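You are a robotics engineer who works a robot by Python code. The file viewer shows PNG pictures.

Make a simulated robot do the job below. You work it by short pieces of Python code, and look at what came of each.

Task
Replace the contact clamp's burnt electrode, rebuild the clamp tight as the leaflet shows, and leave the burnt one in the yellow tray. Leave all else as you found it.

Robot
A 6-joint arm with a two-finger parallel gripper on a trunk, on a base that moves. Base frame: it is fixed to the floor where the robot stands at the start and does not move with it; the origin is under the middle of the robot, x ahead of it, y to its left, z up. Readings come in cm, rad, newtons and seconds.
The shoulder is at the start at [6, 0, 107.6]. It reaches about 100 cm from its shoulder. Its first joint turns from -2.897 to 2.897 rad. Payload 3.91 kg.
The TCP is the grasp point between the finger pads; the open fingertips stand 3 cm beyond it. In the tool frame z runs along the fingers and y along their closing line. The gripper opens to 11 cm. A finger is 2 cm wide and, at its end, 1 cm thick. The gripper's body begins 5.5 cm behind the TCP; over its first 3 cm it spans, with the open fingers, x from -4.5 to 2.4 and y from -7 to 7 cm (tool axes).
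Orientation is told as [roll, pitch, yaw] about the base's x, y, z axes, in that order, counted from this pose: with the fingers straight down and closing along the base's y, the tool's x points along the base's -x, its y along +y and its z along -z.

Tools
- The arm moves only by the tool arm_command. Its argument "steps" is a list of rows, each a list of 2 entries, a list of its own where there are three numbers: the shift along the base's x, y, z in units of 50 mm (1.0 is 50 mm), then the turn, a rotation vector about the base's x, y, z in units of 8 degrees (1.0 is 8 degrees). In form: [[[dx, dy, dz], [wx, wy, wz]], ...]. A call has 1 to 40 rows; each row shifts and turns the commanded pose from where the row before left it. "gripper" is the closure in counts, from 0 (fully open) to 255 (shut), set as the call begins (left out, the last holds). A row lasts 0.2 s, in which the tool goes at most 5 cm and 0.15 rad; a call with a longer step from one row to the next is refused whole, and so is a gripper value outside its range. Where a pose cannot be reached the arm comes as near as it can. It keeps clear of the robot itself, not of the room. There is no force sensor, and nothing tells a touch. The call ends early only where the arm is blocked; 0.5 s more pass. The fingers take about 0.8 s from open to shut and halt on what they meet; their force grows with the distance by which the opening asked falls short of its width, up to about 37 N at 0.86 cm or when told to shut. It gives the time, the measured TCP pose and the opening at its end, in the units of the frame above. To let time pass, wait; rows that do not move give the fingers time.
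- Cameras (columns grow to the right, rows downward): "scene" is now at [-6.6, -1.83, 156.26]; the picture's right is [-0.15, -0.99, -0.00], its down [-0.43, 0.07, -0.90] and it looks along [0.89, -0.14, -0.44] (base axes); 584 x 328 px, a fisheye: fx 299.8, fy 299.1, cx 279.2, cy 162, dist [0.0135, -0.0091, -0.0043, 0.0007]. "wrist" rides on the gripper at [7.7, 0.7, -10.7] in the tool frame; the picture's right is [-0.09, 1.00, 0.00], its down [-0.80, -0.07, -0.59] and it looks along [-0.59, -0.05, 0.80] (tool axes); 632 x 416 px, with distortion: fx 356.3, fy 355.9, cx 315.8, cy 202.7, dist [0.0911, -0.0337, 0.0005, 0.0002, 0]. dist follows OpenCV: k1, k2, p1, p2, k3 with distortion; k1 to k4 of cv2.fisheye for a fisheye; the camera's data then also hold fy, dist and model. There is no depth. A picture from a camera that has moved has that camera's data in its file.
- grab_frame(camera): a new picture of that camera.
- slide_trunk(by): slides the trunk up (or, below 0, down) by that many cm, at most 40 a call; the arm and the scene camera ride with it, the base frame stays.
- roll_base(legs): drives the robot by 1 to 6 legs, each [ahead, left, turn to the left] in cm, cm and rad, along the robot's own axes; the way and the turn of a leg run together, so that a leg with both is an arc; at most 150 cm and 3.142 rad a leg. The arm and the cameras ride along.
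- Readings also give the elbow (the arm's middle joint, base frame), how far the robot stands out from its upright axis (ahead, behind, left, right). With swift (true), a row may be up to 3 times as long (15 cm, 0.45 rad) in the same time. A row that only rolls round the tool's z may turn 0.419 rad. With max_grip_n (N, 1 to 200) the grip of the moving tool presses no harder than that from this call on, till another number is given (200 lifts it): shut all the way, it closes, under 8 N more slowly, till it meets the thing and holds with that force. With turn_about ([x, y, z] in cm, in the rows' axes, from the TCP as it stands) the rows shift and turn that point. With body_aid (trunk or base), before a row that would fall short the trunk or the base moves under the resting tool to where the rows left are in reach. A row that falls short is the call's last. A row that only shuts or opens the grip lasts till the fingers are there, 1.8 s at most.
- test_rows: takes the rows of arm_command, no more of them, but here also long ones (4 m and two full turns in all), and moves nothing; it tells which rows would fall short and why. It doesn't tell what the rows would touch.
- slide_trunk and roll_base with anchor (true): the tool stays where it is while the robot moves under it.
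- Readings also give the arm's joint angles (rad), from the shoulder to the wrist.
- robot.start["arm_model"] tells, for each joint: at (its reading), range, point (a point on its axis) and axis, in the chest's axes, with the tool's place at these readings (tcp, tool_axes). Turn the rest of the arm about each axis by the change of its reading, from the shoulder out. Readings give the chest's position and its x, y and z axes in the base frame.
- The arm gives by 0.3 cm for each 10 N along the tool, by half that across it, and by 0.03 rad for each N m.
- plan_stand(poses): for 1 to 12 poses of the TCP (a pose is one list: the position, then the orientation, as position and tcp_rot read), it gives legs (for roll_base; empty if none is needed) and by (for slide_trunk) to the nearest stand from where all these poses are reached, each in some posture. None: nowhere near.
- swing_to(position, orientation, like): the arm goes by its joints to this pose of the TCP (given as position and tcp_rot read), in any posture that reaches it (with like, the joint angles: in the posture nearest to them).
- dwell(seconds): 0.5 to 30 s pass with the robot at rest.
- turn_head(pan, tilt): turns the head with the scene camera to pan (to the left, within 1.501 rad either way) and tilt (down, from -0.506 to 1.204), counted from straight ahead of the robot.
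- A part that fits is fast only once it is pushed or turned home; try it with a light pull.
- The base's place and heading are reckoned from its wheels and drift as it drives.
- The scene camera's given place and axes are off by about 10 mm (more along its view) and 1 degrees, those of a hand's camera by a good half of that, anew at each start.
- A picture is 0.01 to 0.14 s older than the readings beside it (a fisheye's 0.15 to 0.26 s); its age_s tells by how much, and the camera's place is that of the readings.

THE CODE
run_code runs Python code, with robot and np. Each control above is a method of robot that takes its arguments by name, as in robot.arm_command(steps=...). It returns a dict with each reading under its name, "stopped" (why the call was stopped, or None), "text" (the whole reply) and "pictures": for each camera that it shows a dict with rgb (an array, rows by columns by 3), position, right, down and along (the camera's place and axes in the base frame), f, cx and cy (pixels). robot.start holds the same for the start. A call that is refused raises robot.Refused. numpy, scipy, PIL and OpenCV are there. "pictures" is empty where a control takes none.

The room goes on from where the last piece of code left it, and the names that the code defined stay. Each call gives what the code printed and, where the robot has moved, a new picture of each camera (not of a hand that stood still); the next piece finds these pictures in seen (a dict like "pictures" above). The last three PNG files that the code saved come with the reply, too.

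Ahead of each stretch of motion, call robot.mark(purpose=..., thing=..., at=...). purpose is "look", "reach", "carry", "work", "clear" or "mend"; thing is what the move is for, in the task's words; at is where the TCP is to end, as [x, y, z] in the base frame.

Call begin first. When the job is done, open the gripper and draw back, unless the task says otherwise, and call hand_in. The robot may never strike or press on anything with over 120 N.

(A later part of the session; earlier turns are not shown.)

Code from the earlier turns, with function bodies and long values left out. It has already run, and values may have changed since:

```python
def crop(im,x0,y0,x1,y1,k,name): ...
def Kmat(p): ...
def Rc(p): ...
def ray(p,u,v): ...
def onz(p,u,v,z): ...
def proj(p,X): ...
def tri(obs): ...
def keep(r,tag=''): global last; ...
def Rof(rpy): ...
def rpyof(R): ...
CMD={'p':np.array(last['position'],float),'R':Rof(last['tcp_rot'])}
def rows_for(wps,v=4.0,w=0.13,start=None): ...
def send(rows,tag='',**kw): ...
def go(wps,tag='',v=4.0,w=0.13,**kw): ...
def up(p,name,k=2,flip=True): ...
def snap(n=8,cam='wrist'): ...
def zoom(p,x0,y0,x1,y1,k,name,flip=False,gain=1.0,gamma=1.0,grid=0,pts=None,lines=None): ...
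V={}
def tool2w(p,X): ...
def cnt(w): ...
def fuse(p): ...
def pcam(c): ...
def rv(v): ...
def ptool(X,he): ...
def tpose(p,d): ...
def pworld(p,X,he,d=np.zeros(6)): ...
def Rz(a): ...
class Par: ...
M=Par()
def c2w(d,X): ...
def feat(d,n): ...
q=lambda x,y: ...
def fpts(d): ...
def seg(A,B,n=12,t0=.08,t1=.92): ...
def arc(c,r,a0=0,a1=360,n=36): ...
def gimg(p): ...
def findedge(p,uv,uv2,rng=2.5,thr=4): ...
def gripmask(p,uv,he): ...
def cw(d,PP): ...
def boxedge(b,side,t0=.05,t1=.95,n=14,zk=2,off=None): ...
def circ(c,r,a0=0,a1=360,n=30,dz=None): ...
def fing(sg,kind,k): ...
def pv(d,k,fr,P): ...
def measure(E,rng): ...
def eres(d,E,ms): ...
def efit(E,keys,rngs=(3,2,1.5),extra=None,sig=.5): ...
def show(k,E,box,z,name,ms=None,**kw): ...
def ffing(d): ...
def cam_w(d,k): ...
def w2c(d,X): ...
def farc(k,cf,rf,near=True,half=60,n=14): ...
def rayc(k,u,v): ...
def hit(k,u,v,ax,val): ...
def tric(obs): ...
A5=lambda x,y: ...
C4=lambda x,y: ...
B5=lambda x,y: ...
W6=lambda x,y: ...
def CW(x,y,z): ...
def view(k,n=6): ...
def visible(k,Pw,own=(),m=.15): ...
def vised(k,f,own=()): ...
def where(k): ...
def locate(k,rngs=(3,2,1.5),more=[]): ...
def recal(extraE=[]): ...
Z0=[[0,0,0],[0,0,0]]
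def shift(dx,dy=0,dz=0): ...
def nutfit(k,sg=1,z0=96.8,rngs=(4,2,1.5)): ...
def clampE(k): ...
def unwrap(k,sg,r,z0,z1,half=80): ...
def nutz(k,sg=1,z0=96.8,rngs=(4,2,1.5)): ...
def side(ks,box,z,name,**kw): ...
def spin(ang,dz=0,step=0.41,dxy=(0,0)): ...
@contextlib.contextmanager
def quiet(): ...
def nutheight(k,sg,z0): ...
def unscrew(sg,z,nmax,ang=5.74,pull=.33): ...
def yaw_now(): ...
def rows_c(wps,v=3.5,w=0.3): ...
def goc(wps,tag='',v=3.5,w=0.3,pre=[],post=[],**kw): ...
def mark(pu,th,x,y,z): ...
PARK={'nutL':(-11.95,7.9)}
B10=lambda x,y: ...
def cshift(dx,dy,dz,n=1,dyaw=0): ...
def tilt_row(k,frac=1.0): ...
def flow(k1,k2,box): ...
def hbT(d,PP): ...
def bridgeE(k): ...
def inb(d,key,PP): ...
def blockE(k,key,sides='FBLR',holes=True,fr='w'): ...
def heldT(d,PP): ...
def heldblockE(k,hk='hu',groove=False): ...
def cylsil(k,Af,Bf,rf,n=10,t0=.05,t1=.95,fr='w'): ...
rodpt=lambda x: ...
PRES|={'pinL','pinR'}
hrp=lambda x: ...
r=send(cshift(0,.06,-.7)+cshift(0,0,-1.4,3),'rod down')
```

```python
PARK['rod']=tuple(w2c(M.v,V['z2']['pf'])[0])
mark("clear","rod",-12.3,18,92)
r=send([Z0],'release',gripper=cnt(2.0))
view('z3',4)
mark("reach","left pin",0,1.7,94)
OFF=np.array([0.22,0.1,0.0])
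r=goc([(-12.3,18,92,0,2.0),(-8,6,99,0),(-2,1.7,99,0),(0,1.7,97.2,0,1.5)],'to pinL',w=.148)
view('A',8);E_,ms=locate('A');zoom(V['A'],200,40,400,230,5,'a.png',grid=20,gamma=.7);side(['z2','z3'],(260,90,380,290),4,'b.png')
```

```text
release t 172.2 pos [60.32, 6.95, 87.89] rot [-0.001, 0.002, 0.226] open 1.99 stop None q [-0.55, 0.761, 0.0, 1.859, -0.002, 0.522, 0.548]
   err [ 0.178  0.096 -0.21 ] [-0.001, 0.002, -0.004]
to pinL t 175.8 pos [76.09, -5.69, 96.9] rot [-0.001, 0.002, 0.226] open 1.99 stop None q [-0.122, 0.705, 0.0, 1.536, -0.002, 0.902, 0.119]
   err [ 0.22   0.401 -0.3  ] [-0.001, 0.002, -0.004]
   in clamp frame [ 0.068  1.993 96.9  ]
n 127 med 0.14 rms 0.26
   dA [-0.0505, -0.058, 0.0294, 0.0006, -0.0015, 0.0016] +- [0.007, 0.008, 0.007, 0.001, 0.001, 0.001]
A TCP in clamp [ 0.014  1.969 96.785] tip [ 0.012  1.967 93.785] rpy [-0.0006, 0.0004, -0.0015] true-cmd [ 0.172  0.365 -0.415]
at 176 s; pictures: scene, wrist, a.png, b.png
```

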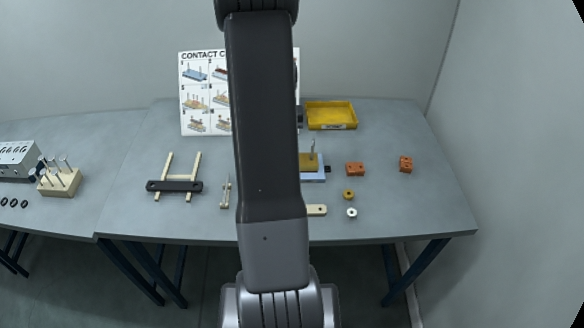

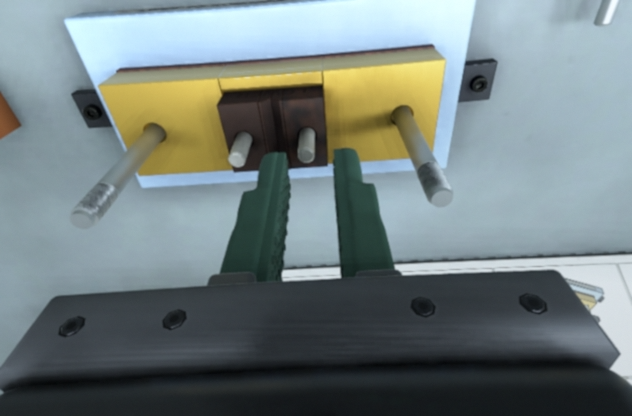

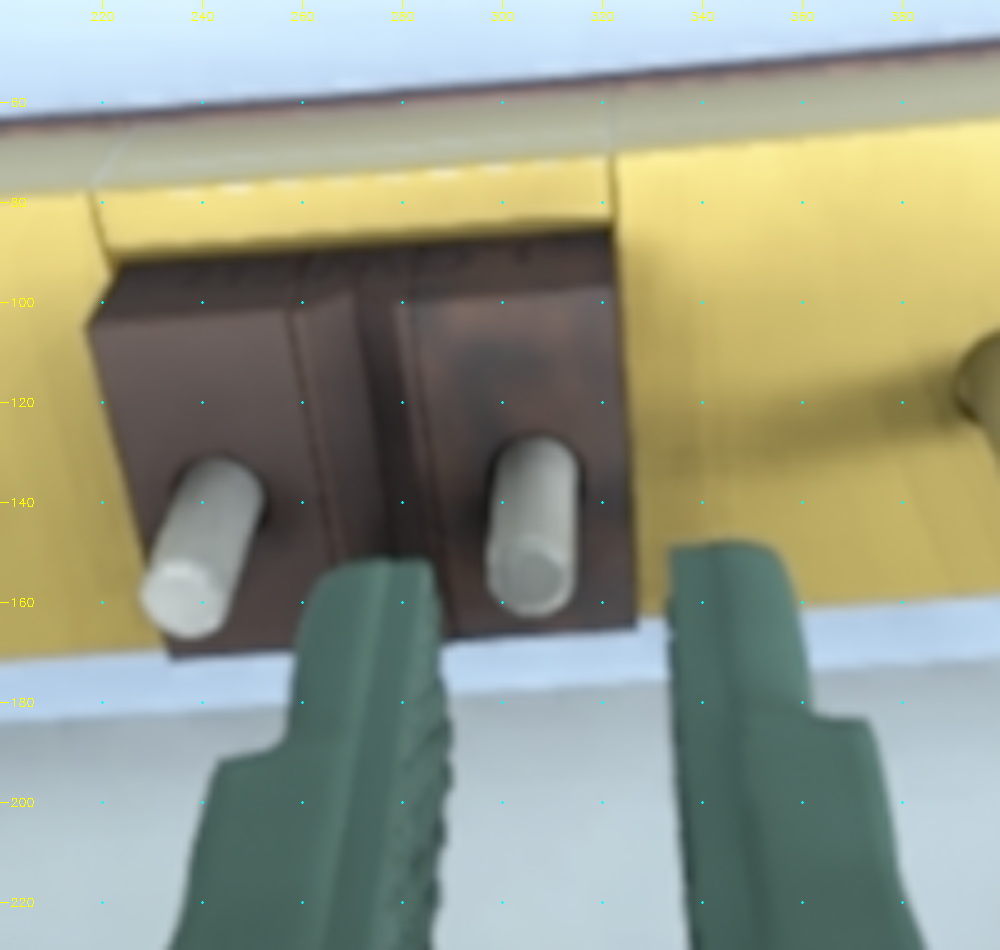

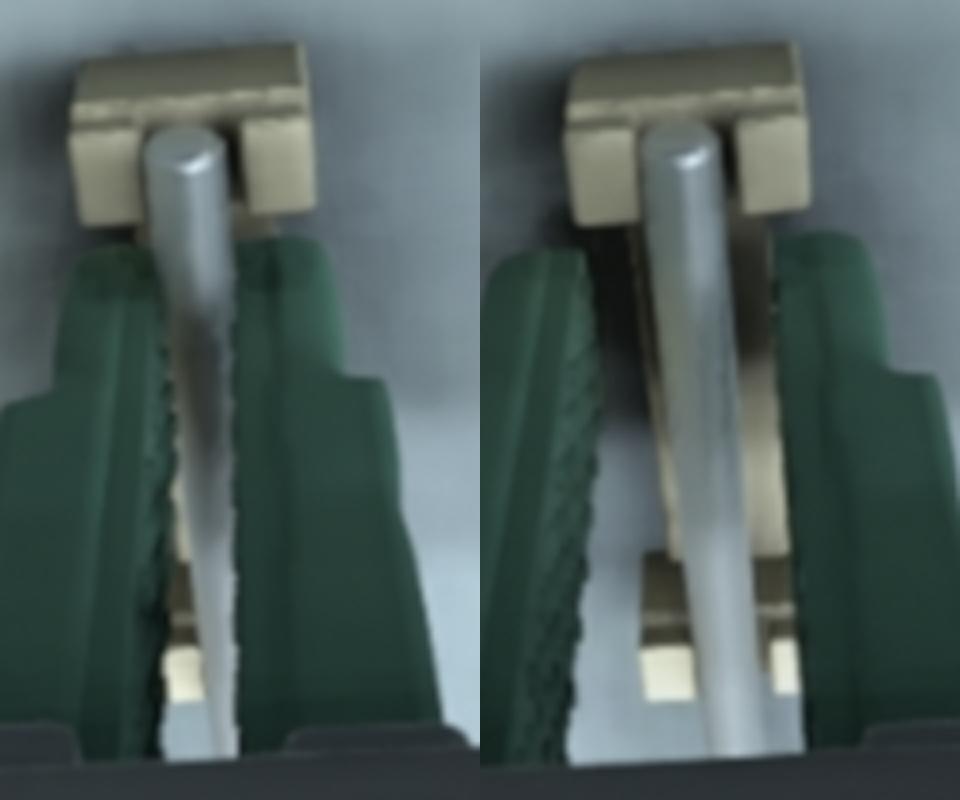

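```python
HIST=[]
_send=send
def send(rows,tag='',**kw):
    p0=CMD['p'].copy();R0_=CMD['R'].copy()
    r=_send(rows,tag,**kw);HIST.append(dict(tag=tag,rows=rows,p0=p0,R0=R0_,p1=CMD['p'].copy(),R1=CMD['R'].copy(),r=r));return r
def pinE(k,nm,z0=90.6,fr='w'):
    top=lambda d:d[nm][:3]
    at=lambda z:(lambda d:[d[nm][0]+d[nm][3]*(z-d[nm][2]),d[nm][1]+d[nm][4]*(z-d[nm][2]),z])
    zt=M.v[nm][2]
    return [(k,'h',farc(k,top,lambda d:d['rpt'],False,60,10))]+[(a,'h',c) for a,b,c in cylsil(k,at(z0),at(zt-.2),lambda d:d['rp'],8)]
M.add('rpt',.37,.03);M.add('rp',.4,.01)
for sg,nm in((1,'pL'),(-1,'pR')): M.add(nm,[0,sg*1.7,92.5,0,0],[.1,.1,.3,.03,.03])
Ep=pinE('A','pL')+pinE('A','pR')+pinE('x','pR')[:2]+pinE('u3','pL')[1:]+pinE('u3','pR')[1:]
Ep+=[('A','h',farc('A',lambda d,nm=nm:np.array([d[nm][0]+d[nm][3]*(-2.27),d[nm][1]+d[nm][4]*(-2.27),90.23]),lambda d:d['rp'],True,60,8)) for nm in('pL','pR')]
ms=efit(Ep,['pL','pR','rp','rpt'],rngs=(2.5,1.5))
show('A',Ep,(215,110,335,180),10,'a.png',ms,gamma=.7)
r=send(cshift(-.02,-.3,-.8)+cshift(0,0,-2.15,3),'pinL in')
view('B',4);locate('B')
```

```text
n 111 med 0.17 rms 0.32
   pL [-0.0264, 1.7162, 92.5645, -0.0101, -0.0025] +- [0.044, 0.01, 0.087, 0.02, 0.008]
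   pR [-0.0054, -1.6715, 92.4835, 0.0016, -0.0008] +- [0.035, 0.016, 0.062, 0.017, 0.009]
   rp 0.4119 +- 0.004
   rpt 0.3785 +- 0.019
pinL in t 177.1 pos [75.89, -6.12, 93.79] rot [-0.001, 0.002, 0.226] open 1.99 stop None q [-0.115, 0.754, 0.0, 1.555, -0.002, 0.833, 0.113]
   err [-0.029  0.268 -0.46 ] [-0.001, 0.002, -0.004]
n 124 med 0.16 rms 0.25
   dB [0.0136, 0.0136, 0.0019, -0.0001, -0.0006, 0.0007] +- [0.006, 0.007, 0.007, 0.001, 0.001, 0.001]
B TCP in clamp [-0.103  1.66  93.88 ] tip [-0.105  1.657 90.88 ] rpy [-0.0012, 0.0009, -0.0022] true-cmd [ 0.08   0.334 -0.37 ]
at 177 s; pictures: scene, wrist, a.png
```

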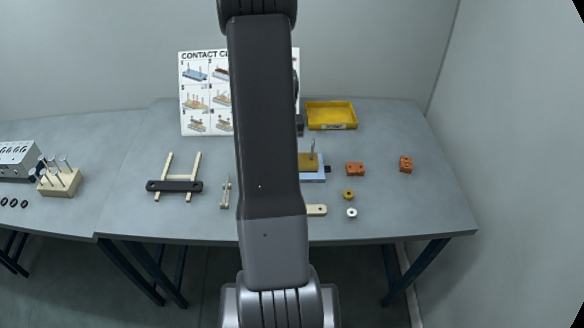

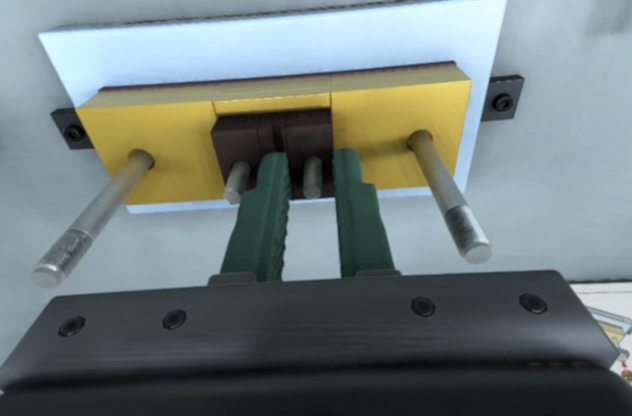

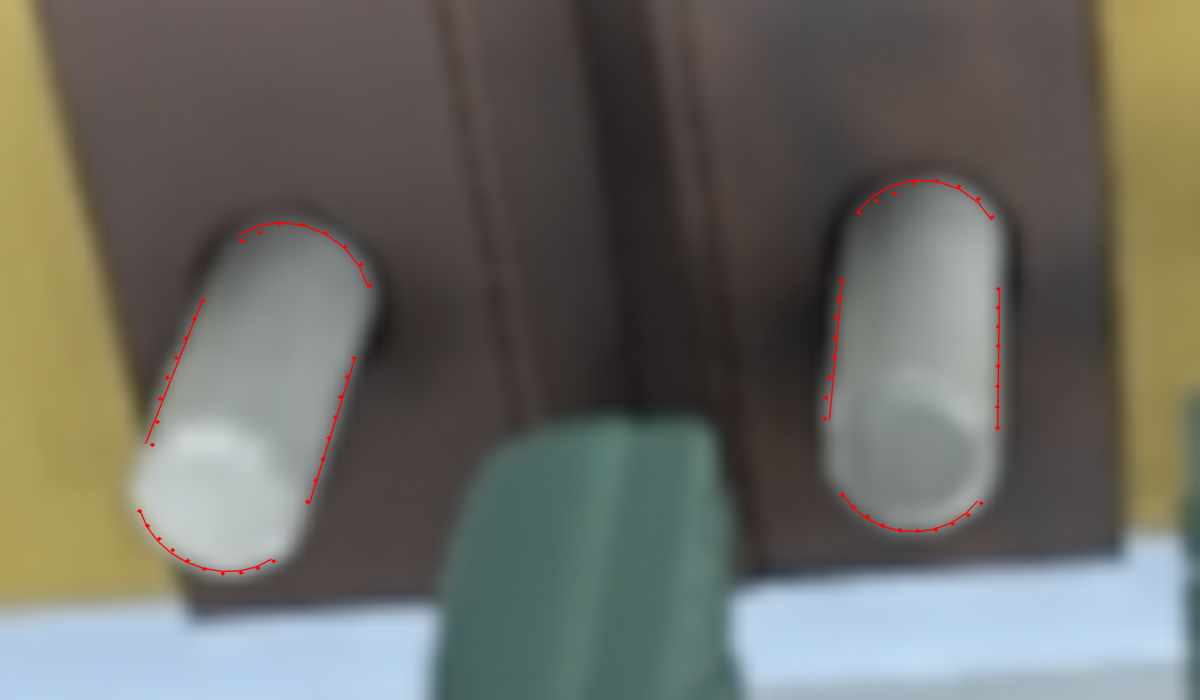

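```python
r=send(cshift(.06,.06,0),'centre')
r=send([Z0],'grip',gripper=255,max_grip_n=25)
view('B2',6);locate('B2')
mark("carry","left pin",-15.95,-3.45,89.8)
r=send(cshift(0,0,2.4,4)+cshift(0,0,2.0,1),'lift')
PRES.discard('pinL')
view('B3',10);locate('B3')
side(['B2','B3'],(275,80,350,220),8,'a.png',gamma=.6)
```

```text
centre t 177.3 pos [75.89, -6.11, 93.8] rot [-0.001, 0.002, 0.226] open 1.99 stop None q [-0.115, 0.754, 0.0, 1.555, -0.002, 0.833, 0.113]
   err [-0.074  0.206 -0.45 ] [-0.001, 0.002, -0.004]
grip t 178.7 pos [76.06, -5.94, 93.72] rot [-0.001, 0.003, 0.226] open 0.67 stop None q [-0.117, 0.756, 0.0, 1.552, -0.002, 0.838, 0.113]
   err [ 0.096  0.376 -0.53 ] [-0.002, 0.003, -0.004]
n 125 med 0.14 rms 0.25
   dB2 [-0.0123, -0.0031, 0.0338, -0.0006, -0.001, 0.0006] +- [0.006, 0.007, 0.007, 0.001, 0.001, 0.001]
B2 TCP in clamp [-0.035  1.724 93.857] tip [-0.045  1.718 90.857] rpy [-0.0021, 0.0032, -0.0026] true-cmd [ 0.087  0.34  -0.393]
lift t 180.2 pos [76.15, -6.04, 98.34] rot [-0.001, 0.003, 0.226] open 0.67 stop None q [-0.113, 0.677, 0.0, 1.524, -0.002, 0.942, 0.112]
   err [ 0.186  0.276 -0.31 ] [-0.002, 0.003, -0.004]
n 118 med 0.12 rms 0.27
   dB3 [-0.098, -0.0237, 0.1032, 0.0004, 0.0006, 0.0012] +- [0.009, 0.012, 0.011, 0.001, 0.001, 0.001]
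B3 TCP in clamp [-0.055  1.597 98.439] tip [-0.063  1.594 95.439] rpy [-0.001, 0.0026, -0.0016] true-cmd [ 0.096  0.212 -0.211]
at 180 s; pictures: scene, wrist, a.png
```

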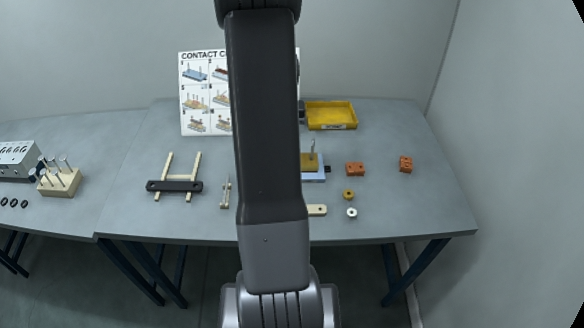

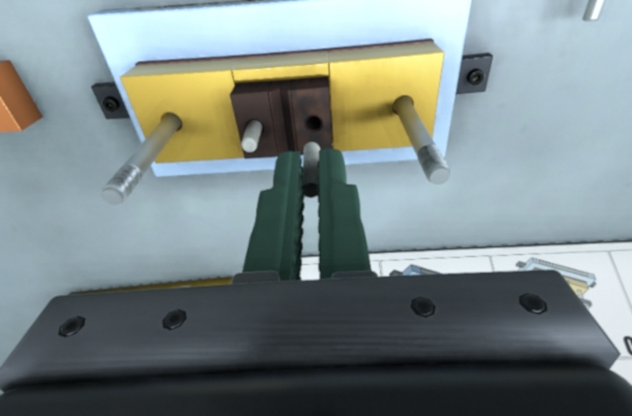

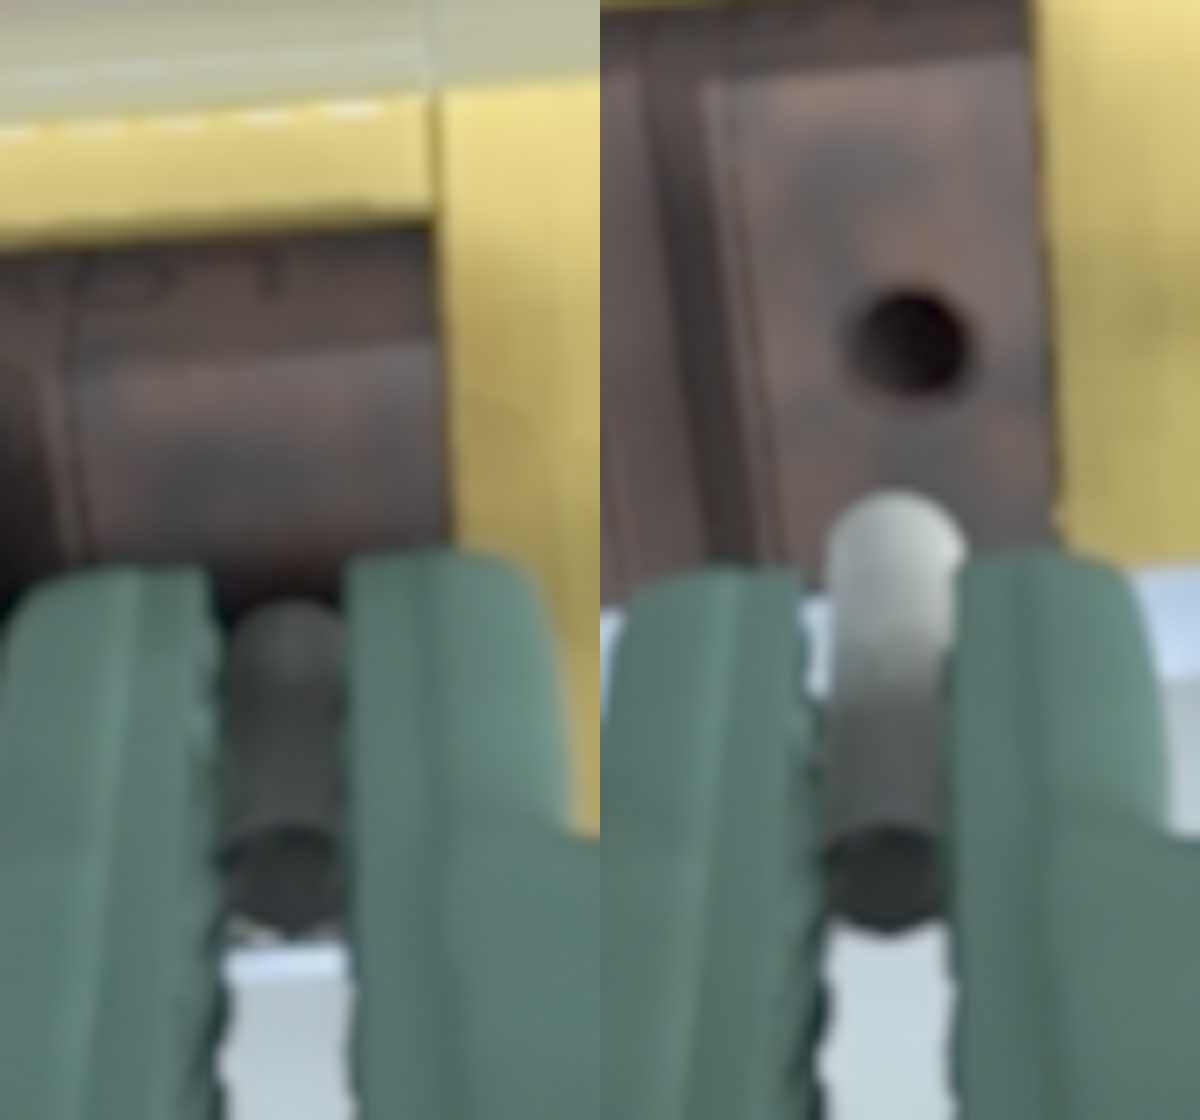

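```python
def tarc(cf,rf,near,half,n): return lambda d:arc(cf(d),float(rf(d)),(0 if near else 180)+5-half,(0 if near else 180)+5+half,n)
def heldpinE(k):
    at=lambda s_:(lambda d:np.array(d['hp'][:3])+np.array([d['hp'][3],d['hp'][4],1])*(s_ if s_ is not None else d['PL']))
    E=[(k,'t',tarc(at(0),lambda d:d['rpt'],False,50,8)),(k,'t',tarc(at(None),lambda d:.38,True,60,10))]
    E+=cylsil(k,at(2.9),at(3.5),lambda d:.405,5,fr='t')
    return E
M.add('hp',[-.02,0,1.35,0,0],[.04,.03,.05,.01,.02]);M.add('PL',4.0)
ms=efit(heldpinE('B3'),['hp','PL'],rngs=(4,2,1.5));show('B3',heldpinE('B3'),(285,125,340,210),10,'a.png',ms,gamma=.6)
# pin stand
M.add('st',[-15.95,-5.95,85.46,0]);M.add('rst',.5);M.add('sth',[1.5,4.5])
def standE(k,holes=(1,-1),sides='FB',fr='w'):
    E=[(k,fr,lambda d,sg=sg:inb(d,'st',arc([0,sg*2.5,0],float(d['rst']),0,360,20))) for sg in holes]
    for s_ in sides:
        def f(d,s_=s_):
            hx,hy=d['sth'];A,B={'F':([-hx,3.5,0],[-hx,-3.5,0]),'B':([hx,3.5,0],[hx,-3.5,0]),'L':([-.8,hy,0],[.8,hy,0]),'R':([-.8,-hy,0],[.8,-hy,0])}[s_]
            return inb(d,'st',seg(A,B,14 if s_ in 'FB' else 5,0,1))
        E.append((k,fr,f))
    return E
M.v['rst']=np.array(.42)
Es=standE('g',sides='FBLR')+standE('b',sides='FBL')+standE('j',sides='FBR')+standE('w',sides='FBLR')
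ms=efit(Es,['st','rst','sth'],rngs=(3,2,1.5));show('g',Es,(415,210,545,275),9,'b.png',ms)
```

```text
n 27 med 0.13 rms 0.31
   hp [0.0033, -0.0007, 1.3821, -0.0009, 0.0007] +- [0.027, 0.016, 0.037, 0.01, 0.005]
   PL 3.639 +- 0.079
n 289 med 0.2 rms 0.35
   st [-15.9489, -5.9739, 85.4161, -0.0] +- [0.006, 0.006, 0.007, 0.002]
   rst 0.4056 +- 0.005
   sth [1.5214, 4.251] +- [0.007, 0.009]
at 180 s; pictures: a.png, b.png
```

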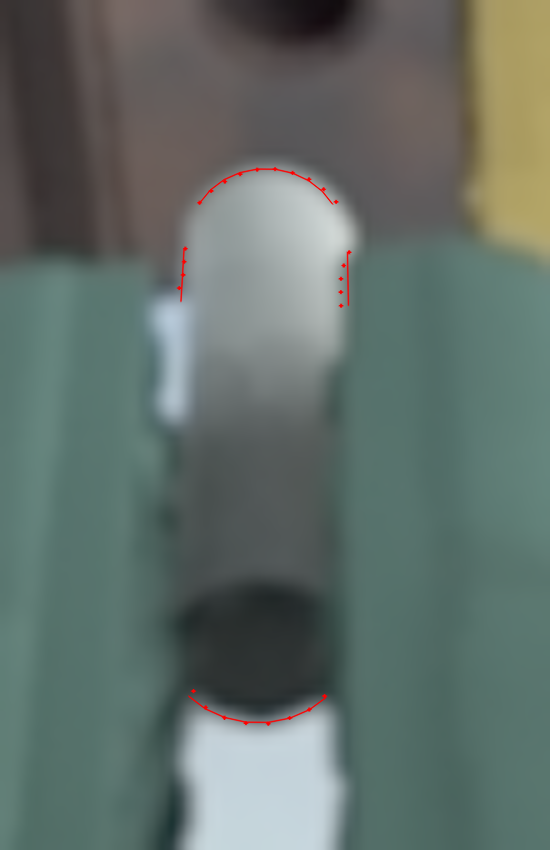

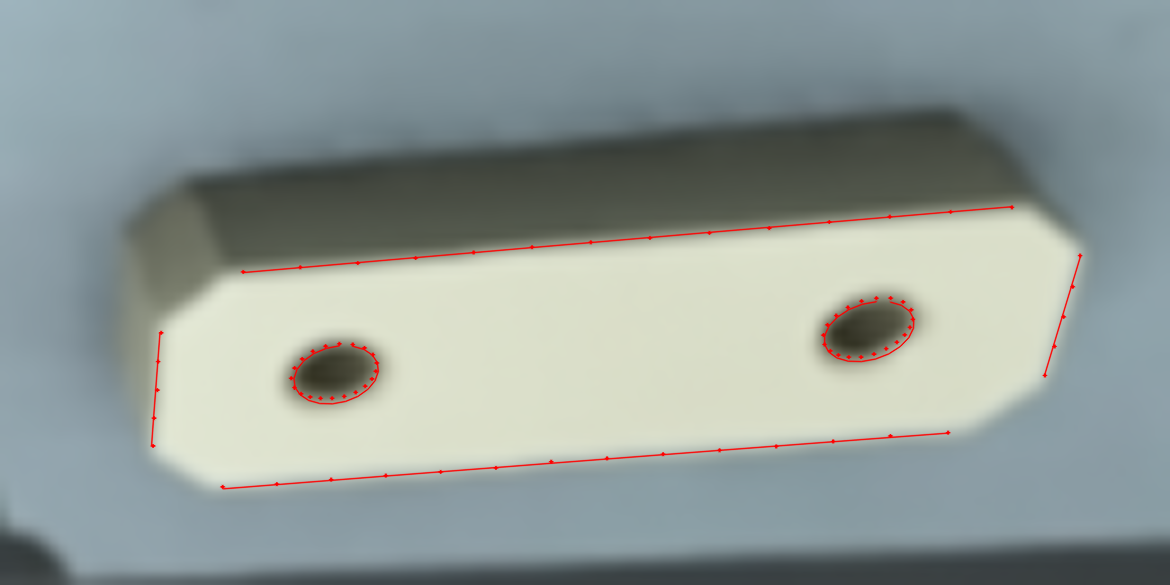

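```python
OFF=np.array([0.15,0.2,-0.25])
r=goc([(-5,0.5,98.6,0),(-14,-3,96.5,0),(-15.95,-3.47,94.5,0),(-15.95,-3.47,91.4,0,1.5)],'over stand',w=.148)
def pinbot(k):
    t,R=tpose(V[k],M.v['d'+k]);h=M.v['hp'];return w2c(M.v,t+R@(h[:3]+np.array([h[3],h[4],1])*M.v['PL']))[0]
def standloc(k,holes=(1,-1)):
    Es=standE(k,holes,sides='FBLR');ms=efit(Es,['d'+k],rngs=(4,2,1.5));where(k);return Es,ms
view('C',8);Es,ms=standloc('C');print('pin bottom',pinbot('C'))
show('C',Es+heldpinE('C')[:2],(150,70,380,210),6,'a.png',ms+measure(heldpinE('C')[:2],2),gamma=.8)
```

```text
over stand t 182.3 pos [61.66, -14.78, 91.5] rot [0.0, 0.006, 0.227] open 0.67 stop None q [-0.01, 0.604, 0.0, 2.026, -0.003, 0.515, 0.009]
   err [ 0.074  0.077 -0.15 ] [-0.001, 0.006, -0.003]
   in clamp frame [-16.052  -3.572  91.5  ]
n 58 med 0.35 rms 0.63
   dC [-0.0155, -0.0045, 0.0379, -0.0006, -0.0008, 0.001] +- [0.017, 0.014, 0.027, 0.002, 0.002, 0.002]
C TCP in clamp [-16.073  -3.59   91.455] tip [-16.088  -3.593  88.455] rpy [-0.0013, 0.0049, -0.0027] true-cmd [ 0.057  0.055 -0.195]
pin bottom [-16.098  -3.594  86.434]
at 182 s; pictures: scene, wrist, a.png
```

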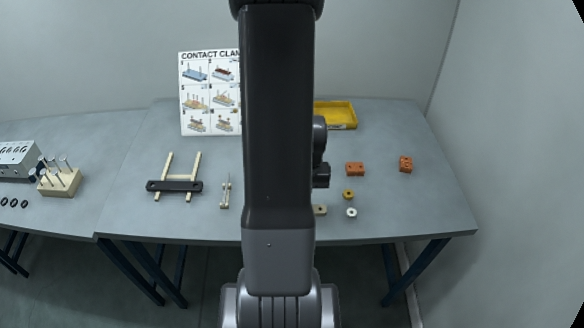

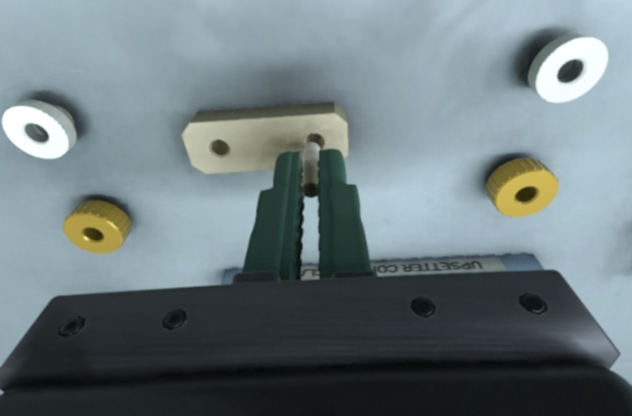

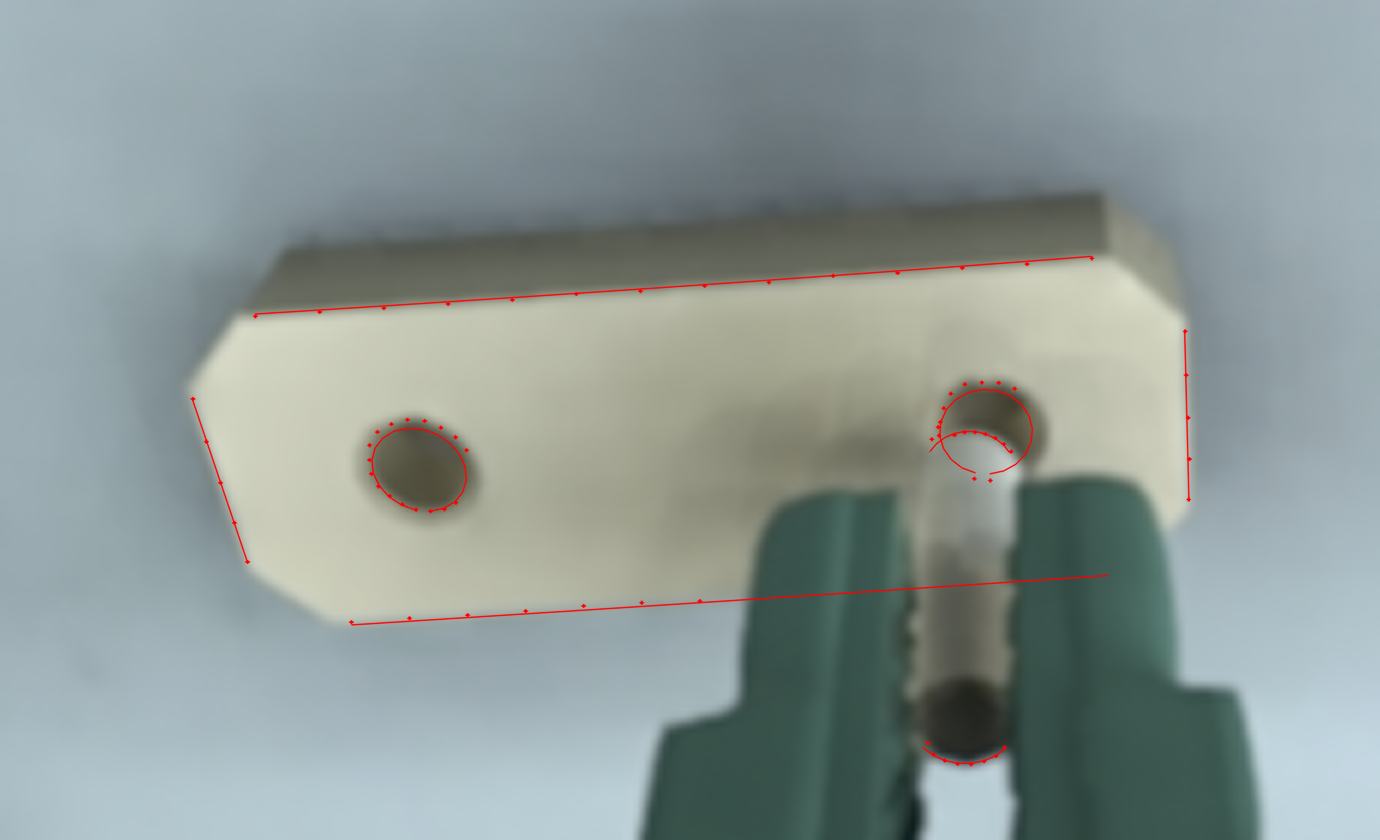

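```python
M.v['sth']=np.array([1.5,4.25])
r=send(cshift(.14,.13,-.35)+cshift(0,0,-.35),'approach')
view('C2',6);Es,ms=standloc('C2',());print('pin bottom',pinbot('C2'))
show('C2',Es+heldpinE('C2')[:2],(150,70,380,210),6,'a.png',gamma=.8)
```

```text
approach t 183.0 pos [61.59, -14.44, 90.72] rot [0.0, 0.006, 0.229] open 0.67 stop None q [-0.017, 0.623, 0.0, 2.028, -0.003, 0.494, 0.017]
   err [-0.103  0.259 -0.23 ] [-0.001, 0.006, -0.001]
n 30 med 0.07 rms 0.12
   dC2 [0.0473, 0.0405, 0.0071, 0.0006, -0.0004, -0.0002] +- [0.017, 0.015, 0.028, 0.002, 0.002, 0.002]
C2 TCP in clamp [-15.986  -3.323  90.791] tip [-15.999  -3.324  87.791] rpy [-0.0004, 0.0044, -0.0009] true-cmd [-0.025  0.177 -0.159]
pin bottom [-16.008  -3.323  85.77 ]
at 183 s; pictures: scene, wrist, a.png
```

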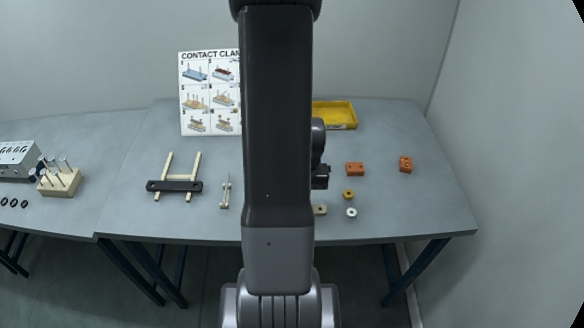

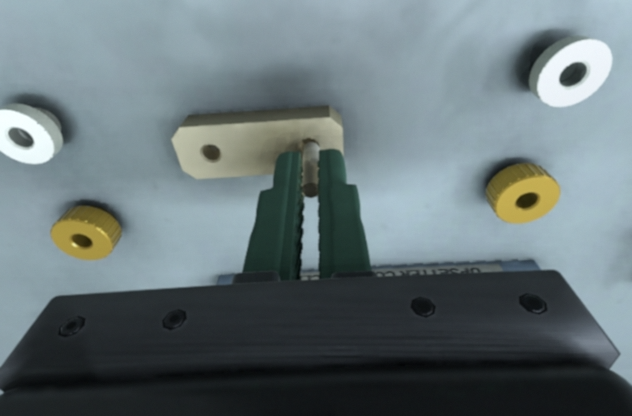

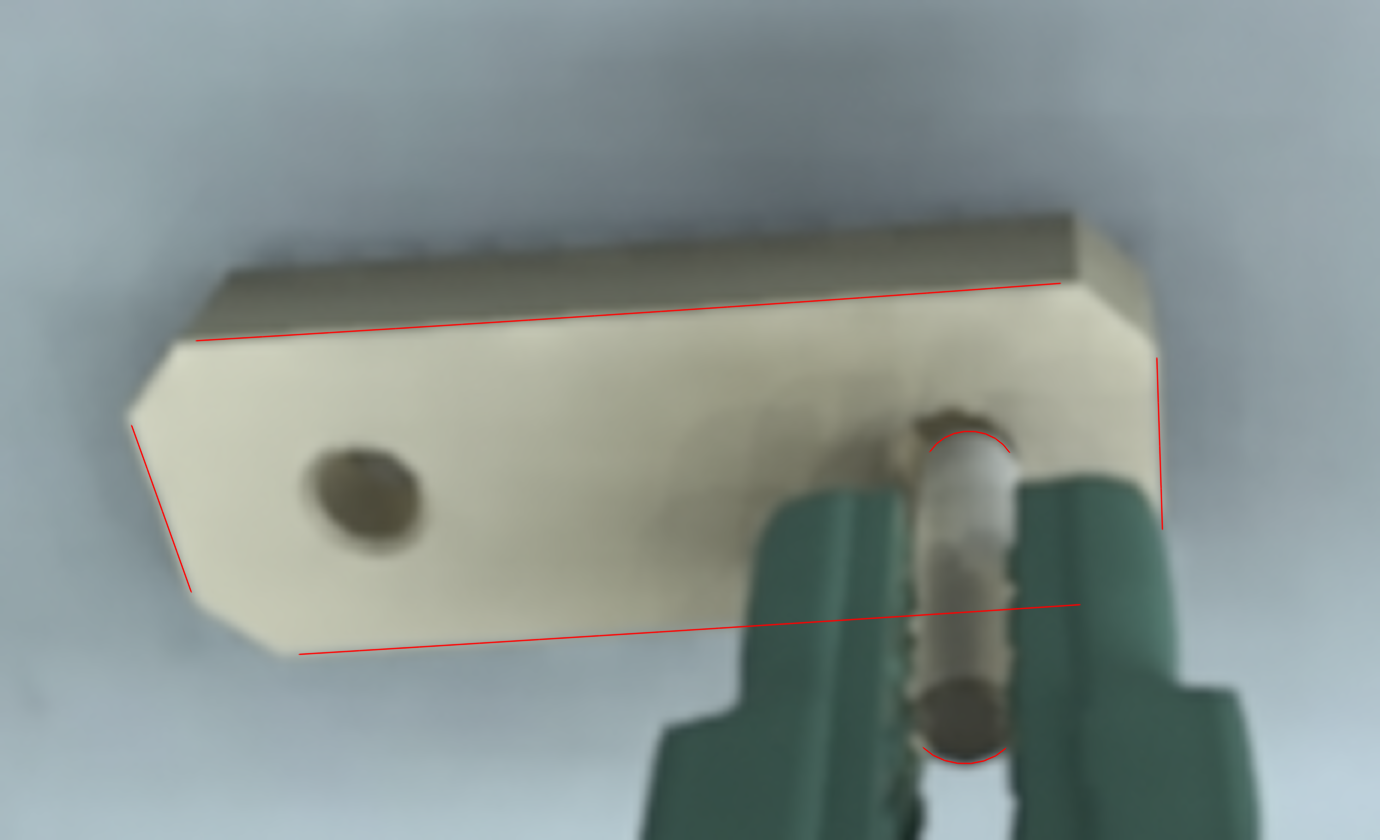

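```python
r=send(cshift(.04,-.11,-.1)+cshift(0,0,-.65,3),'enter')
view('C3',6);Es,ms=standloc('C3',());print('pin bottom',pinbot('C3'))
show('C3',Es+heldpinE('C3')[:2],(150,70,380,210),6,'a.png',gamma=.8)
```

```text
enter t 184.3 pos [61.66, -14.63, 90.17] rot [-0.001, 0.006, 0.226] open 0.67 stop None q [-0.014, 0.646, 0.0, 2.025, -0.003, 0.476, 0.012]
   err [-0.097  0.167 -0.03 ] [-0.002, 0.006, -0.004]
n 30 med 0.08 rms 0.13
   dC3 [0.0412, 0.0049, -0.0193, 0.0003, -0.0004, 0.0004] +- [0.016, 0.014, 0.026, 0.002, 0.002, 0.002]
C3 TCP in clamp [-15.928  -3.461  90.11 ] tip [-15.945  -3.463  87.11 ] rpy [-0.0008, 0.0059, -0.0025] true-cmd [-0.001  0.154 -0.09 ]
pin bottom [-15.957  -3.463  85.089]
at 184 s; pictures: scene, wrist, a.png
```

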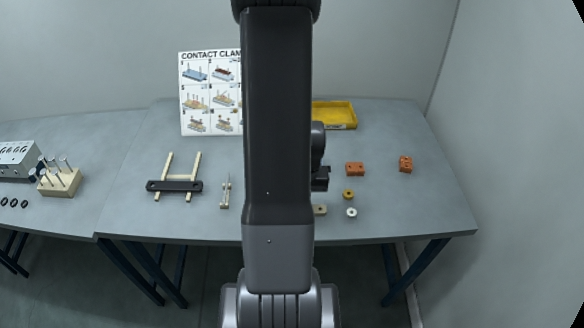

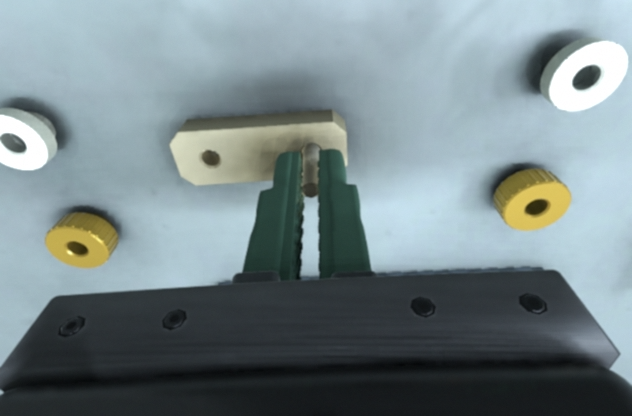

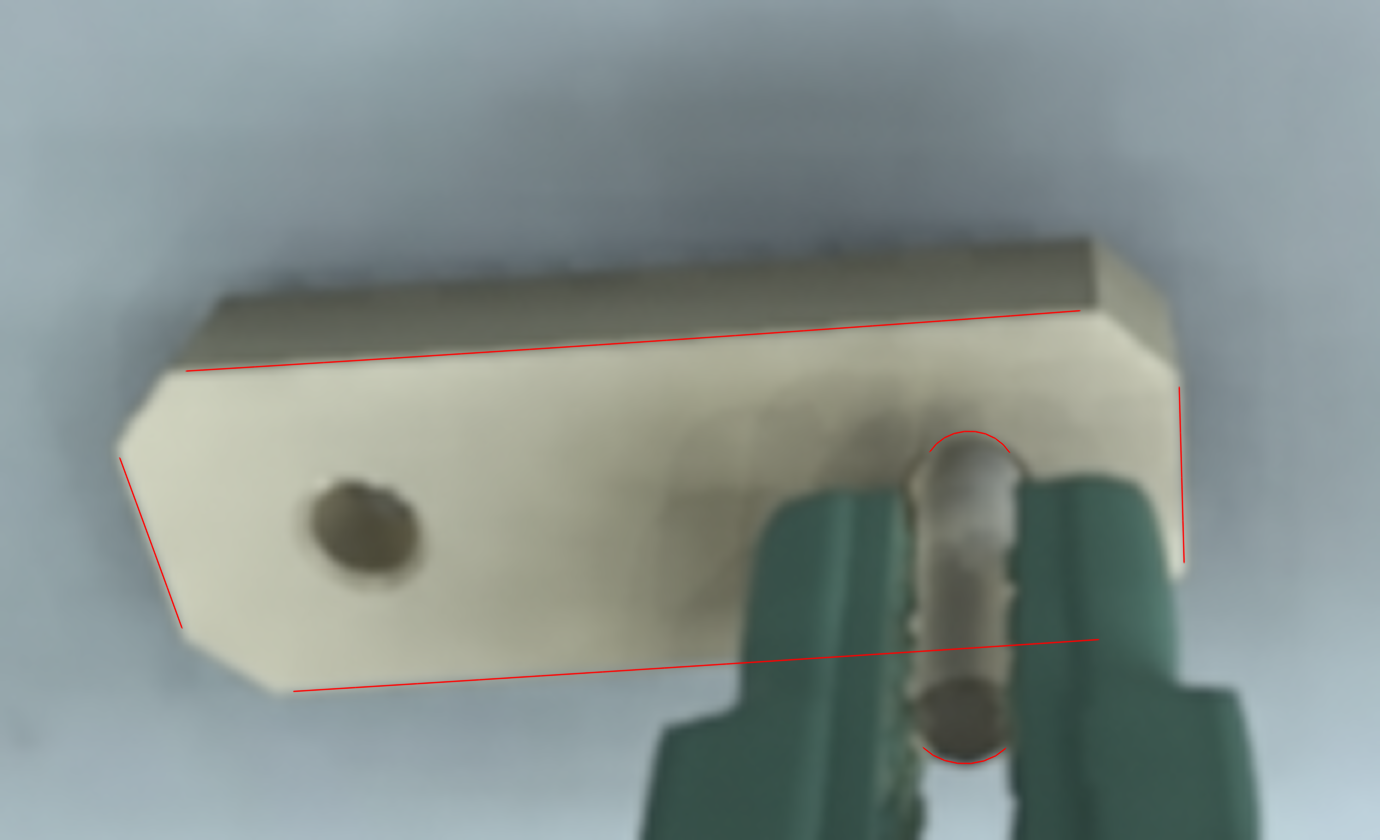

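```python
r=send(cshift(0,0,-.85,3),'seat')
view('C4',4);standloc('C4',());print('pin bottom',pinbot('C4'))
assert pinbot('C4')[2]<84.8
mark("clear","left pin",-15.95,-3.47,93)
r=send([Z0],'release',gripper=cnt(2.0))
view('C5',4)
mark("reach","right pin",0,-1.7,93.9)
OFF=np.array([0.13,0.2,-0.25])
r=goc([(-15.95,-3.47,93,0,1.8),(-10,-2.5,98.5,0),(-2,-1.68,98.5,0),(0,-1.68,96.8,0,1.5)],'to pinR',w=.148)
view('D',6);E_,ms=locate('D');side(['C4','C5'],(275,110,350,220),8,'a.png',gamma=.8)
```

```text
seat t 185.1 pos [61.77, -14.66, 89.54] rot [-0.004, 0.006, 0.228] open 0.67 stop None q [-0.016, 0.663, 0.0, 2.026, -0.007, 0.457, 0.019]
   err [0.013 0.137 0.19 ] [-0.005, 0.005, -0.002]
n 29 med 0.11 rms 0.26
   dC4 [-0.045, -0.0048, -0.0444, 0.0006, 0.0001, -0.0006] +- [0.016, 0.013, 0.026, 0.002, 0.002, 0.002]
C4 TCP in clamp [-15.931  -3.446  89.522] tip [-15.949  -3.451  86.522] rpy [-0.002, 0.0058, -0.0018] true-cmd [-0.008  0.168  0.172]
pin bottom [-15.96   -3.453  84.501]
release t 185.9 pos [61.89, -14.51, 89.12] rot [-0.004, -0.001, 0.229] open 2.01 stop None q [-0.019, 0.67, 0.0, 2.033, -0.01, 0.435, 0.024]
   err [ 0.133  0.287 -0.23 ] [-0.004, -0.002, -0.001]
to pinR t 188.6 pos [76.93, -9.28, 96.82] rot [-0.004, -0.001, 0.229] open 2.01 stop None q [-0.049, 0.707, 0.0, 1.531, -0.005, 0.902, 0.047]
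   err [ 0.2    0.202 -0.23 ] [-0.004, -0.002, -0.001]
   in clamp frame [ 0.069 -1.694 96.82 ]
n 111 med 0.11 rms 0.24
   dD [0.0224, 0.0243, -0.0422, -0.0001, -0.0012, 0.0] +- [0.011, 0.01, 0.009, 0.001, 0.001, 0.001]
D TCP in clamp [ 0.061 -1.708 96.82 ] tip [ 0.066 -1.718 93.82 ] rpy [-0.0033, -0.0017, -0.0017] true-cmd [ 0.196  0.186 -0.23 ]
at 189 s; pictures: scene, wrist, a.png
```

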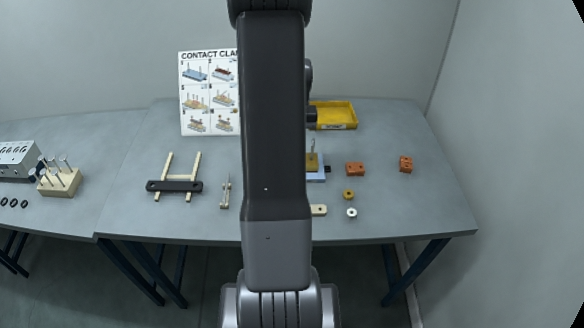

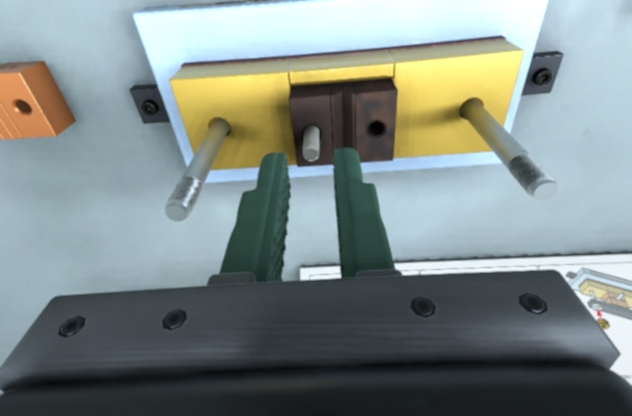

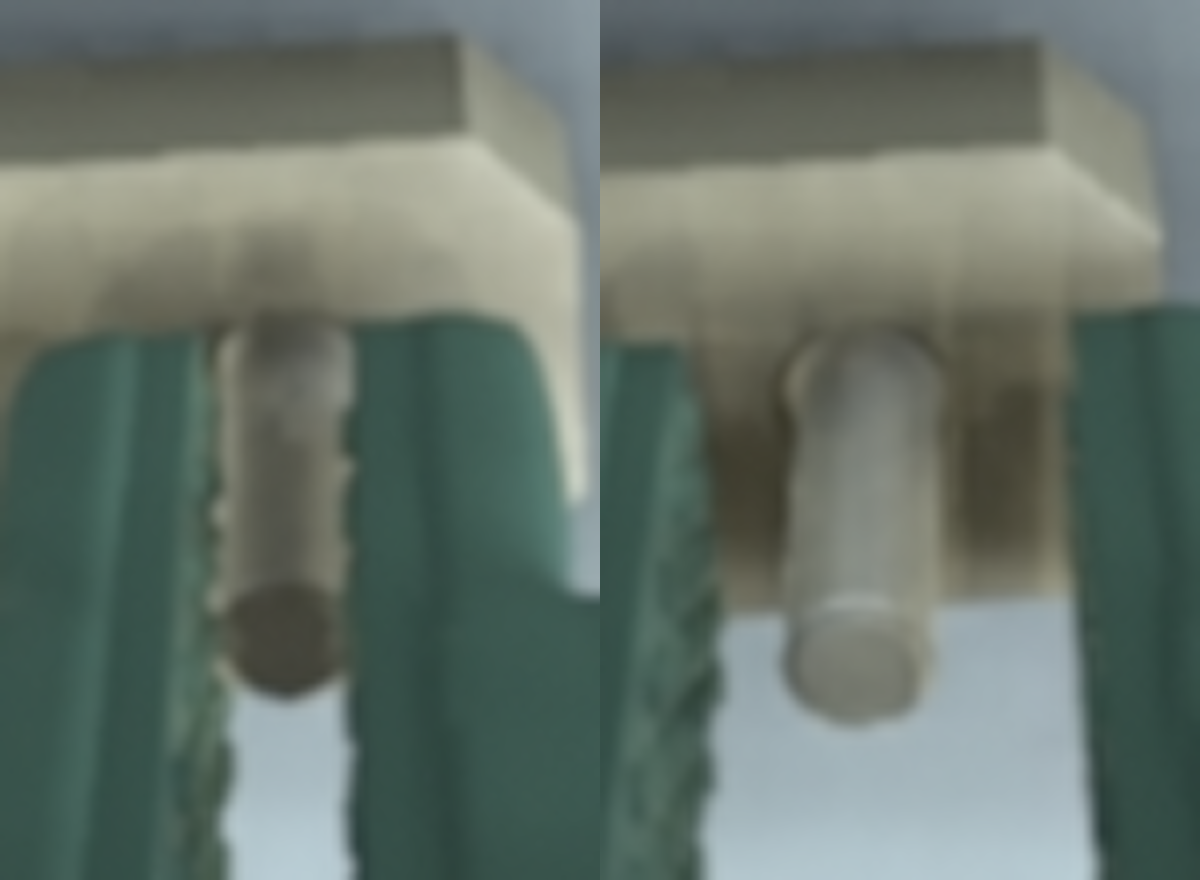

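```python
r=send(cshift(-.06,.03,-.8)+cshift(0,0,-2.12,3),'pinR in')
view('D2',4);locate('D2')
def tipc(k):
    t,R=tpose(V[k],M.v['d'+k]);return w2c(M.v,t+R@[0,0,3])[0]
tp=tipc('D2');assert abs(tp[0])<.25 and abs(tp[1]+1.68)<.1 and tp[2]>90.5
r=send([Z0],'grip',gripper=255,max_grip_n=25)
view('D3',6);locate('D3')
mark("carry","right pin",-15.95,-8.47,89.5)
r=send(cshift(0,0,2.4,4)+cshift(0,0,2.0,1),'lift')
PRES.discard('pinR')
view('D4',10);locate('D4')
tp=tipc('D3');M.add('hp',[tp[0],0,tp[2]+3-92.48,0,0],[.04,.03,.05,.015,.02])
ms=efit(heldpinE('D4'),['hp'],rngs=(4,2,1.5));show('D4',heldpinE('D4'),(285,125,340,210),10,'a.png',ms,gamma=.6)
```

```text
pinR in t 189.8 pos [76.77, -9.06, 94.02] rot [-0.004, -0.001, 0.228] open 2.01 stop None q [-0.052, 0.754, 0.0, 1.552, -0.005, 0.834, 0.052]
   err [ 0.105  0.407 -0.11 ] [-0.004, -0.002, -0.002]
n 118 med 0.18 rms 0.29
   dD2 [-0.0443, -0.0292, 0.0161, 0.0002, -0.0003, -0.0001] +- [0.006, 0.006, 0.005, 0.001, 0.001, 0.001]
D2 TCP in clamp [-0.1   -1.507 94.024] tip [-0.092 -1.517 91.024] rpy [-0.0035, -0.0025, -0.0018] true-cmd [ 0.059  0.33  -0.106]
Traceback (most recent call last):
  File "code66", line 6, in <module>
    tp=tipc('D2');assert abs(tp[0])<.25 and abs(tp[1]+1.68)<.1 and tp[2]>90.5
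                         ^^^^^^^^^^^^^^^^^^^^^^^^^^^^^^^^^^^^^^^^^^^^^^^^^^^^
AssertionError
at 190 s; pictures: scene, wrist
```

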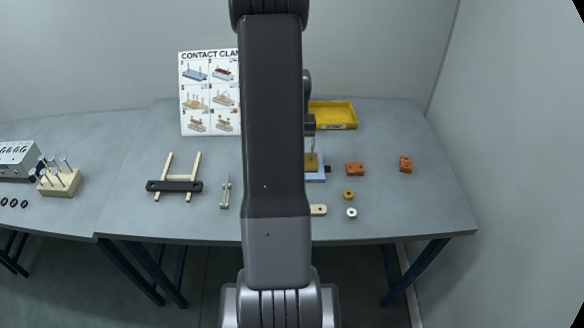

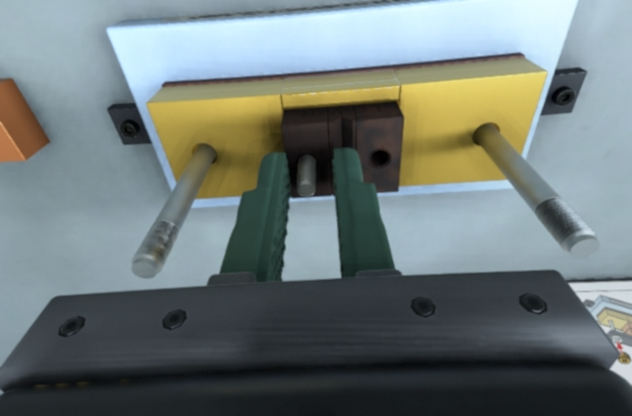

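```python
r=send(cshift(.06,-.14,-.08)+[Z0],'centre')
r=send([Z0],'grip',gripper=255,max_grip_n=25)
view('D3',6);locate('D3')
mark("carry","right pin",-15.95,-8.47,89.5)
r=send(cshift(0,0,2.4,4)+cshift(0,0,2.0,1),'lift')
PRES.discard('pinR')
view('D4',10);locate('D4')
tp=tipc('D3');M.add('hp',[tp[0],0,tp[2]+3-92.48,0,0],[.04,.03,.05,.015,.02])
ms=efit(heldpinE('D4'),['hp'],rngs=(4,2,1.5));show('D4',heldpinE('D4'),(285,125,340,210),10,'a.png',ms,gamma=.6)
```

```text
centre t 190.4 pos [76.92, -9.44, 93.94] rot [-0.004, -0.001, 0.229] open 2.01 stop None q [-0.049, 0.757, 0.0, 1.548, -0.005, 0.834, 0.049]
   err [ 0.165  0.149 -0.11 ] [-0.004, -0.002, -0.001]
grip t 191.6 pos [76.91, -9.45, 93.93] rot [-0.004, 0.0, 0.229] open 0.68 stop None q [-0.049, 0.757, 0.0, 1.546, -0.005, 0.836, 0.047]
   err [ 0.155  0.139 -0.12 ] [-0.004, -0.001, -0.001]
n 119 med 0.13 rms 0.22
   dD3 [-0.0015, 0.0818, -0.0154, 0.0005, -0.0002, -0.0] +- [0.006, 0.006, 0.005, 0.001, 0.001, 0.001]
D3 TCP in clamp [ 0.004 -1.682 93.909] tip [ 0.005 -1.692 90.909] rpy [-0.0033, -0.0002, -0.0017] true-cmd [ 0.109  0.306 -0.141]
lift t 193.1 pos [76.81, -9.29, 98.3] rot [-0.004, 0.0, 0.229] open 0.68 stop None q [-0.049, 0.679, 0.0, 1.525, -0.005, 0.937, 0.047]
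   err [ 0.055  0.299 -0.15 ] [-0.004, -0.001, -0.001]
n 110 med 0.13 rms 0.25
   dD4 [-0.0994, -0.0389, 0.1092, 0.0015, 0.0001, 0.0003] +- [0.011, 0.011, 0.01, 0.001, 0.001, 0.001]
D4 TCP in clamp [-0.181 -1.672 98.377] tip [-0.177 -1.682 95.377] rpy [-0.0035, -0.001, -0.0017] true-cmd [-0.073  0.274 -0.073]
n 28 med 0.12 rms 0.25
   hp [0.0398, 0.0021, 1.4657, 0.0025, -0.0044] +- [0.027, 0.016, 0.037, 0.004, 0.005]
at 193 s; pictures: scene, wrist, a.png
```

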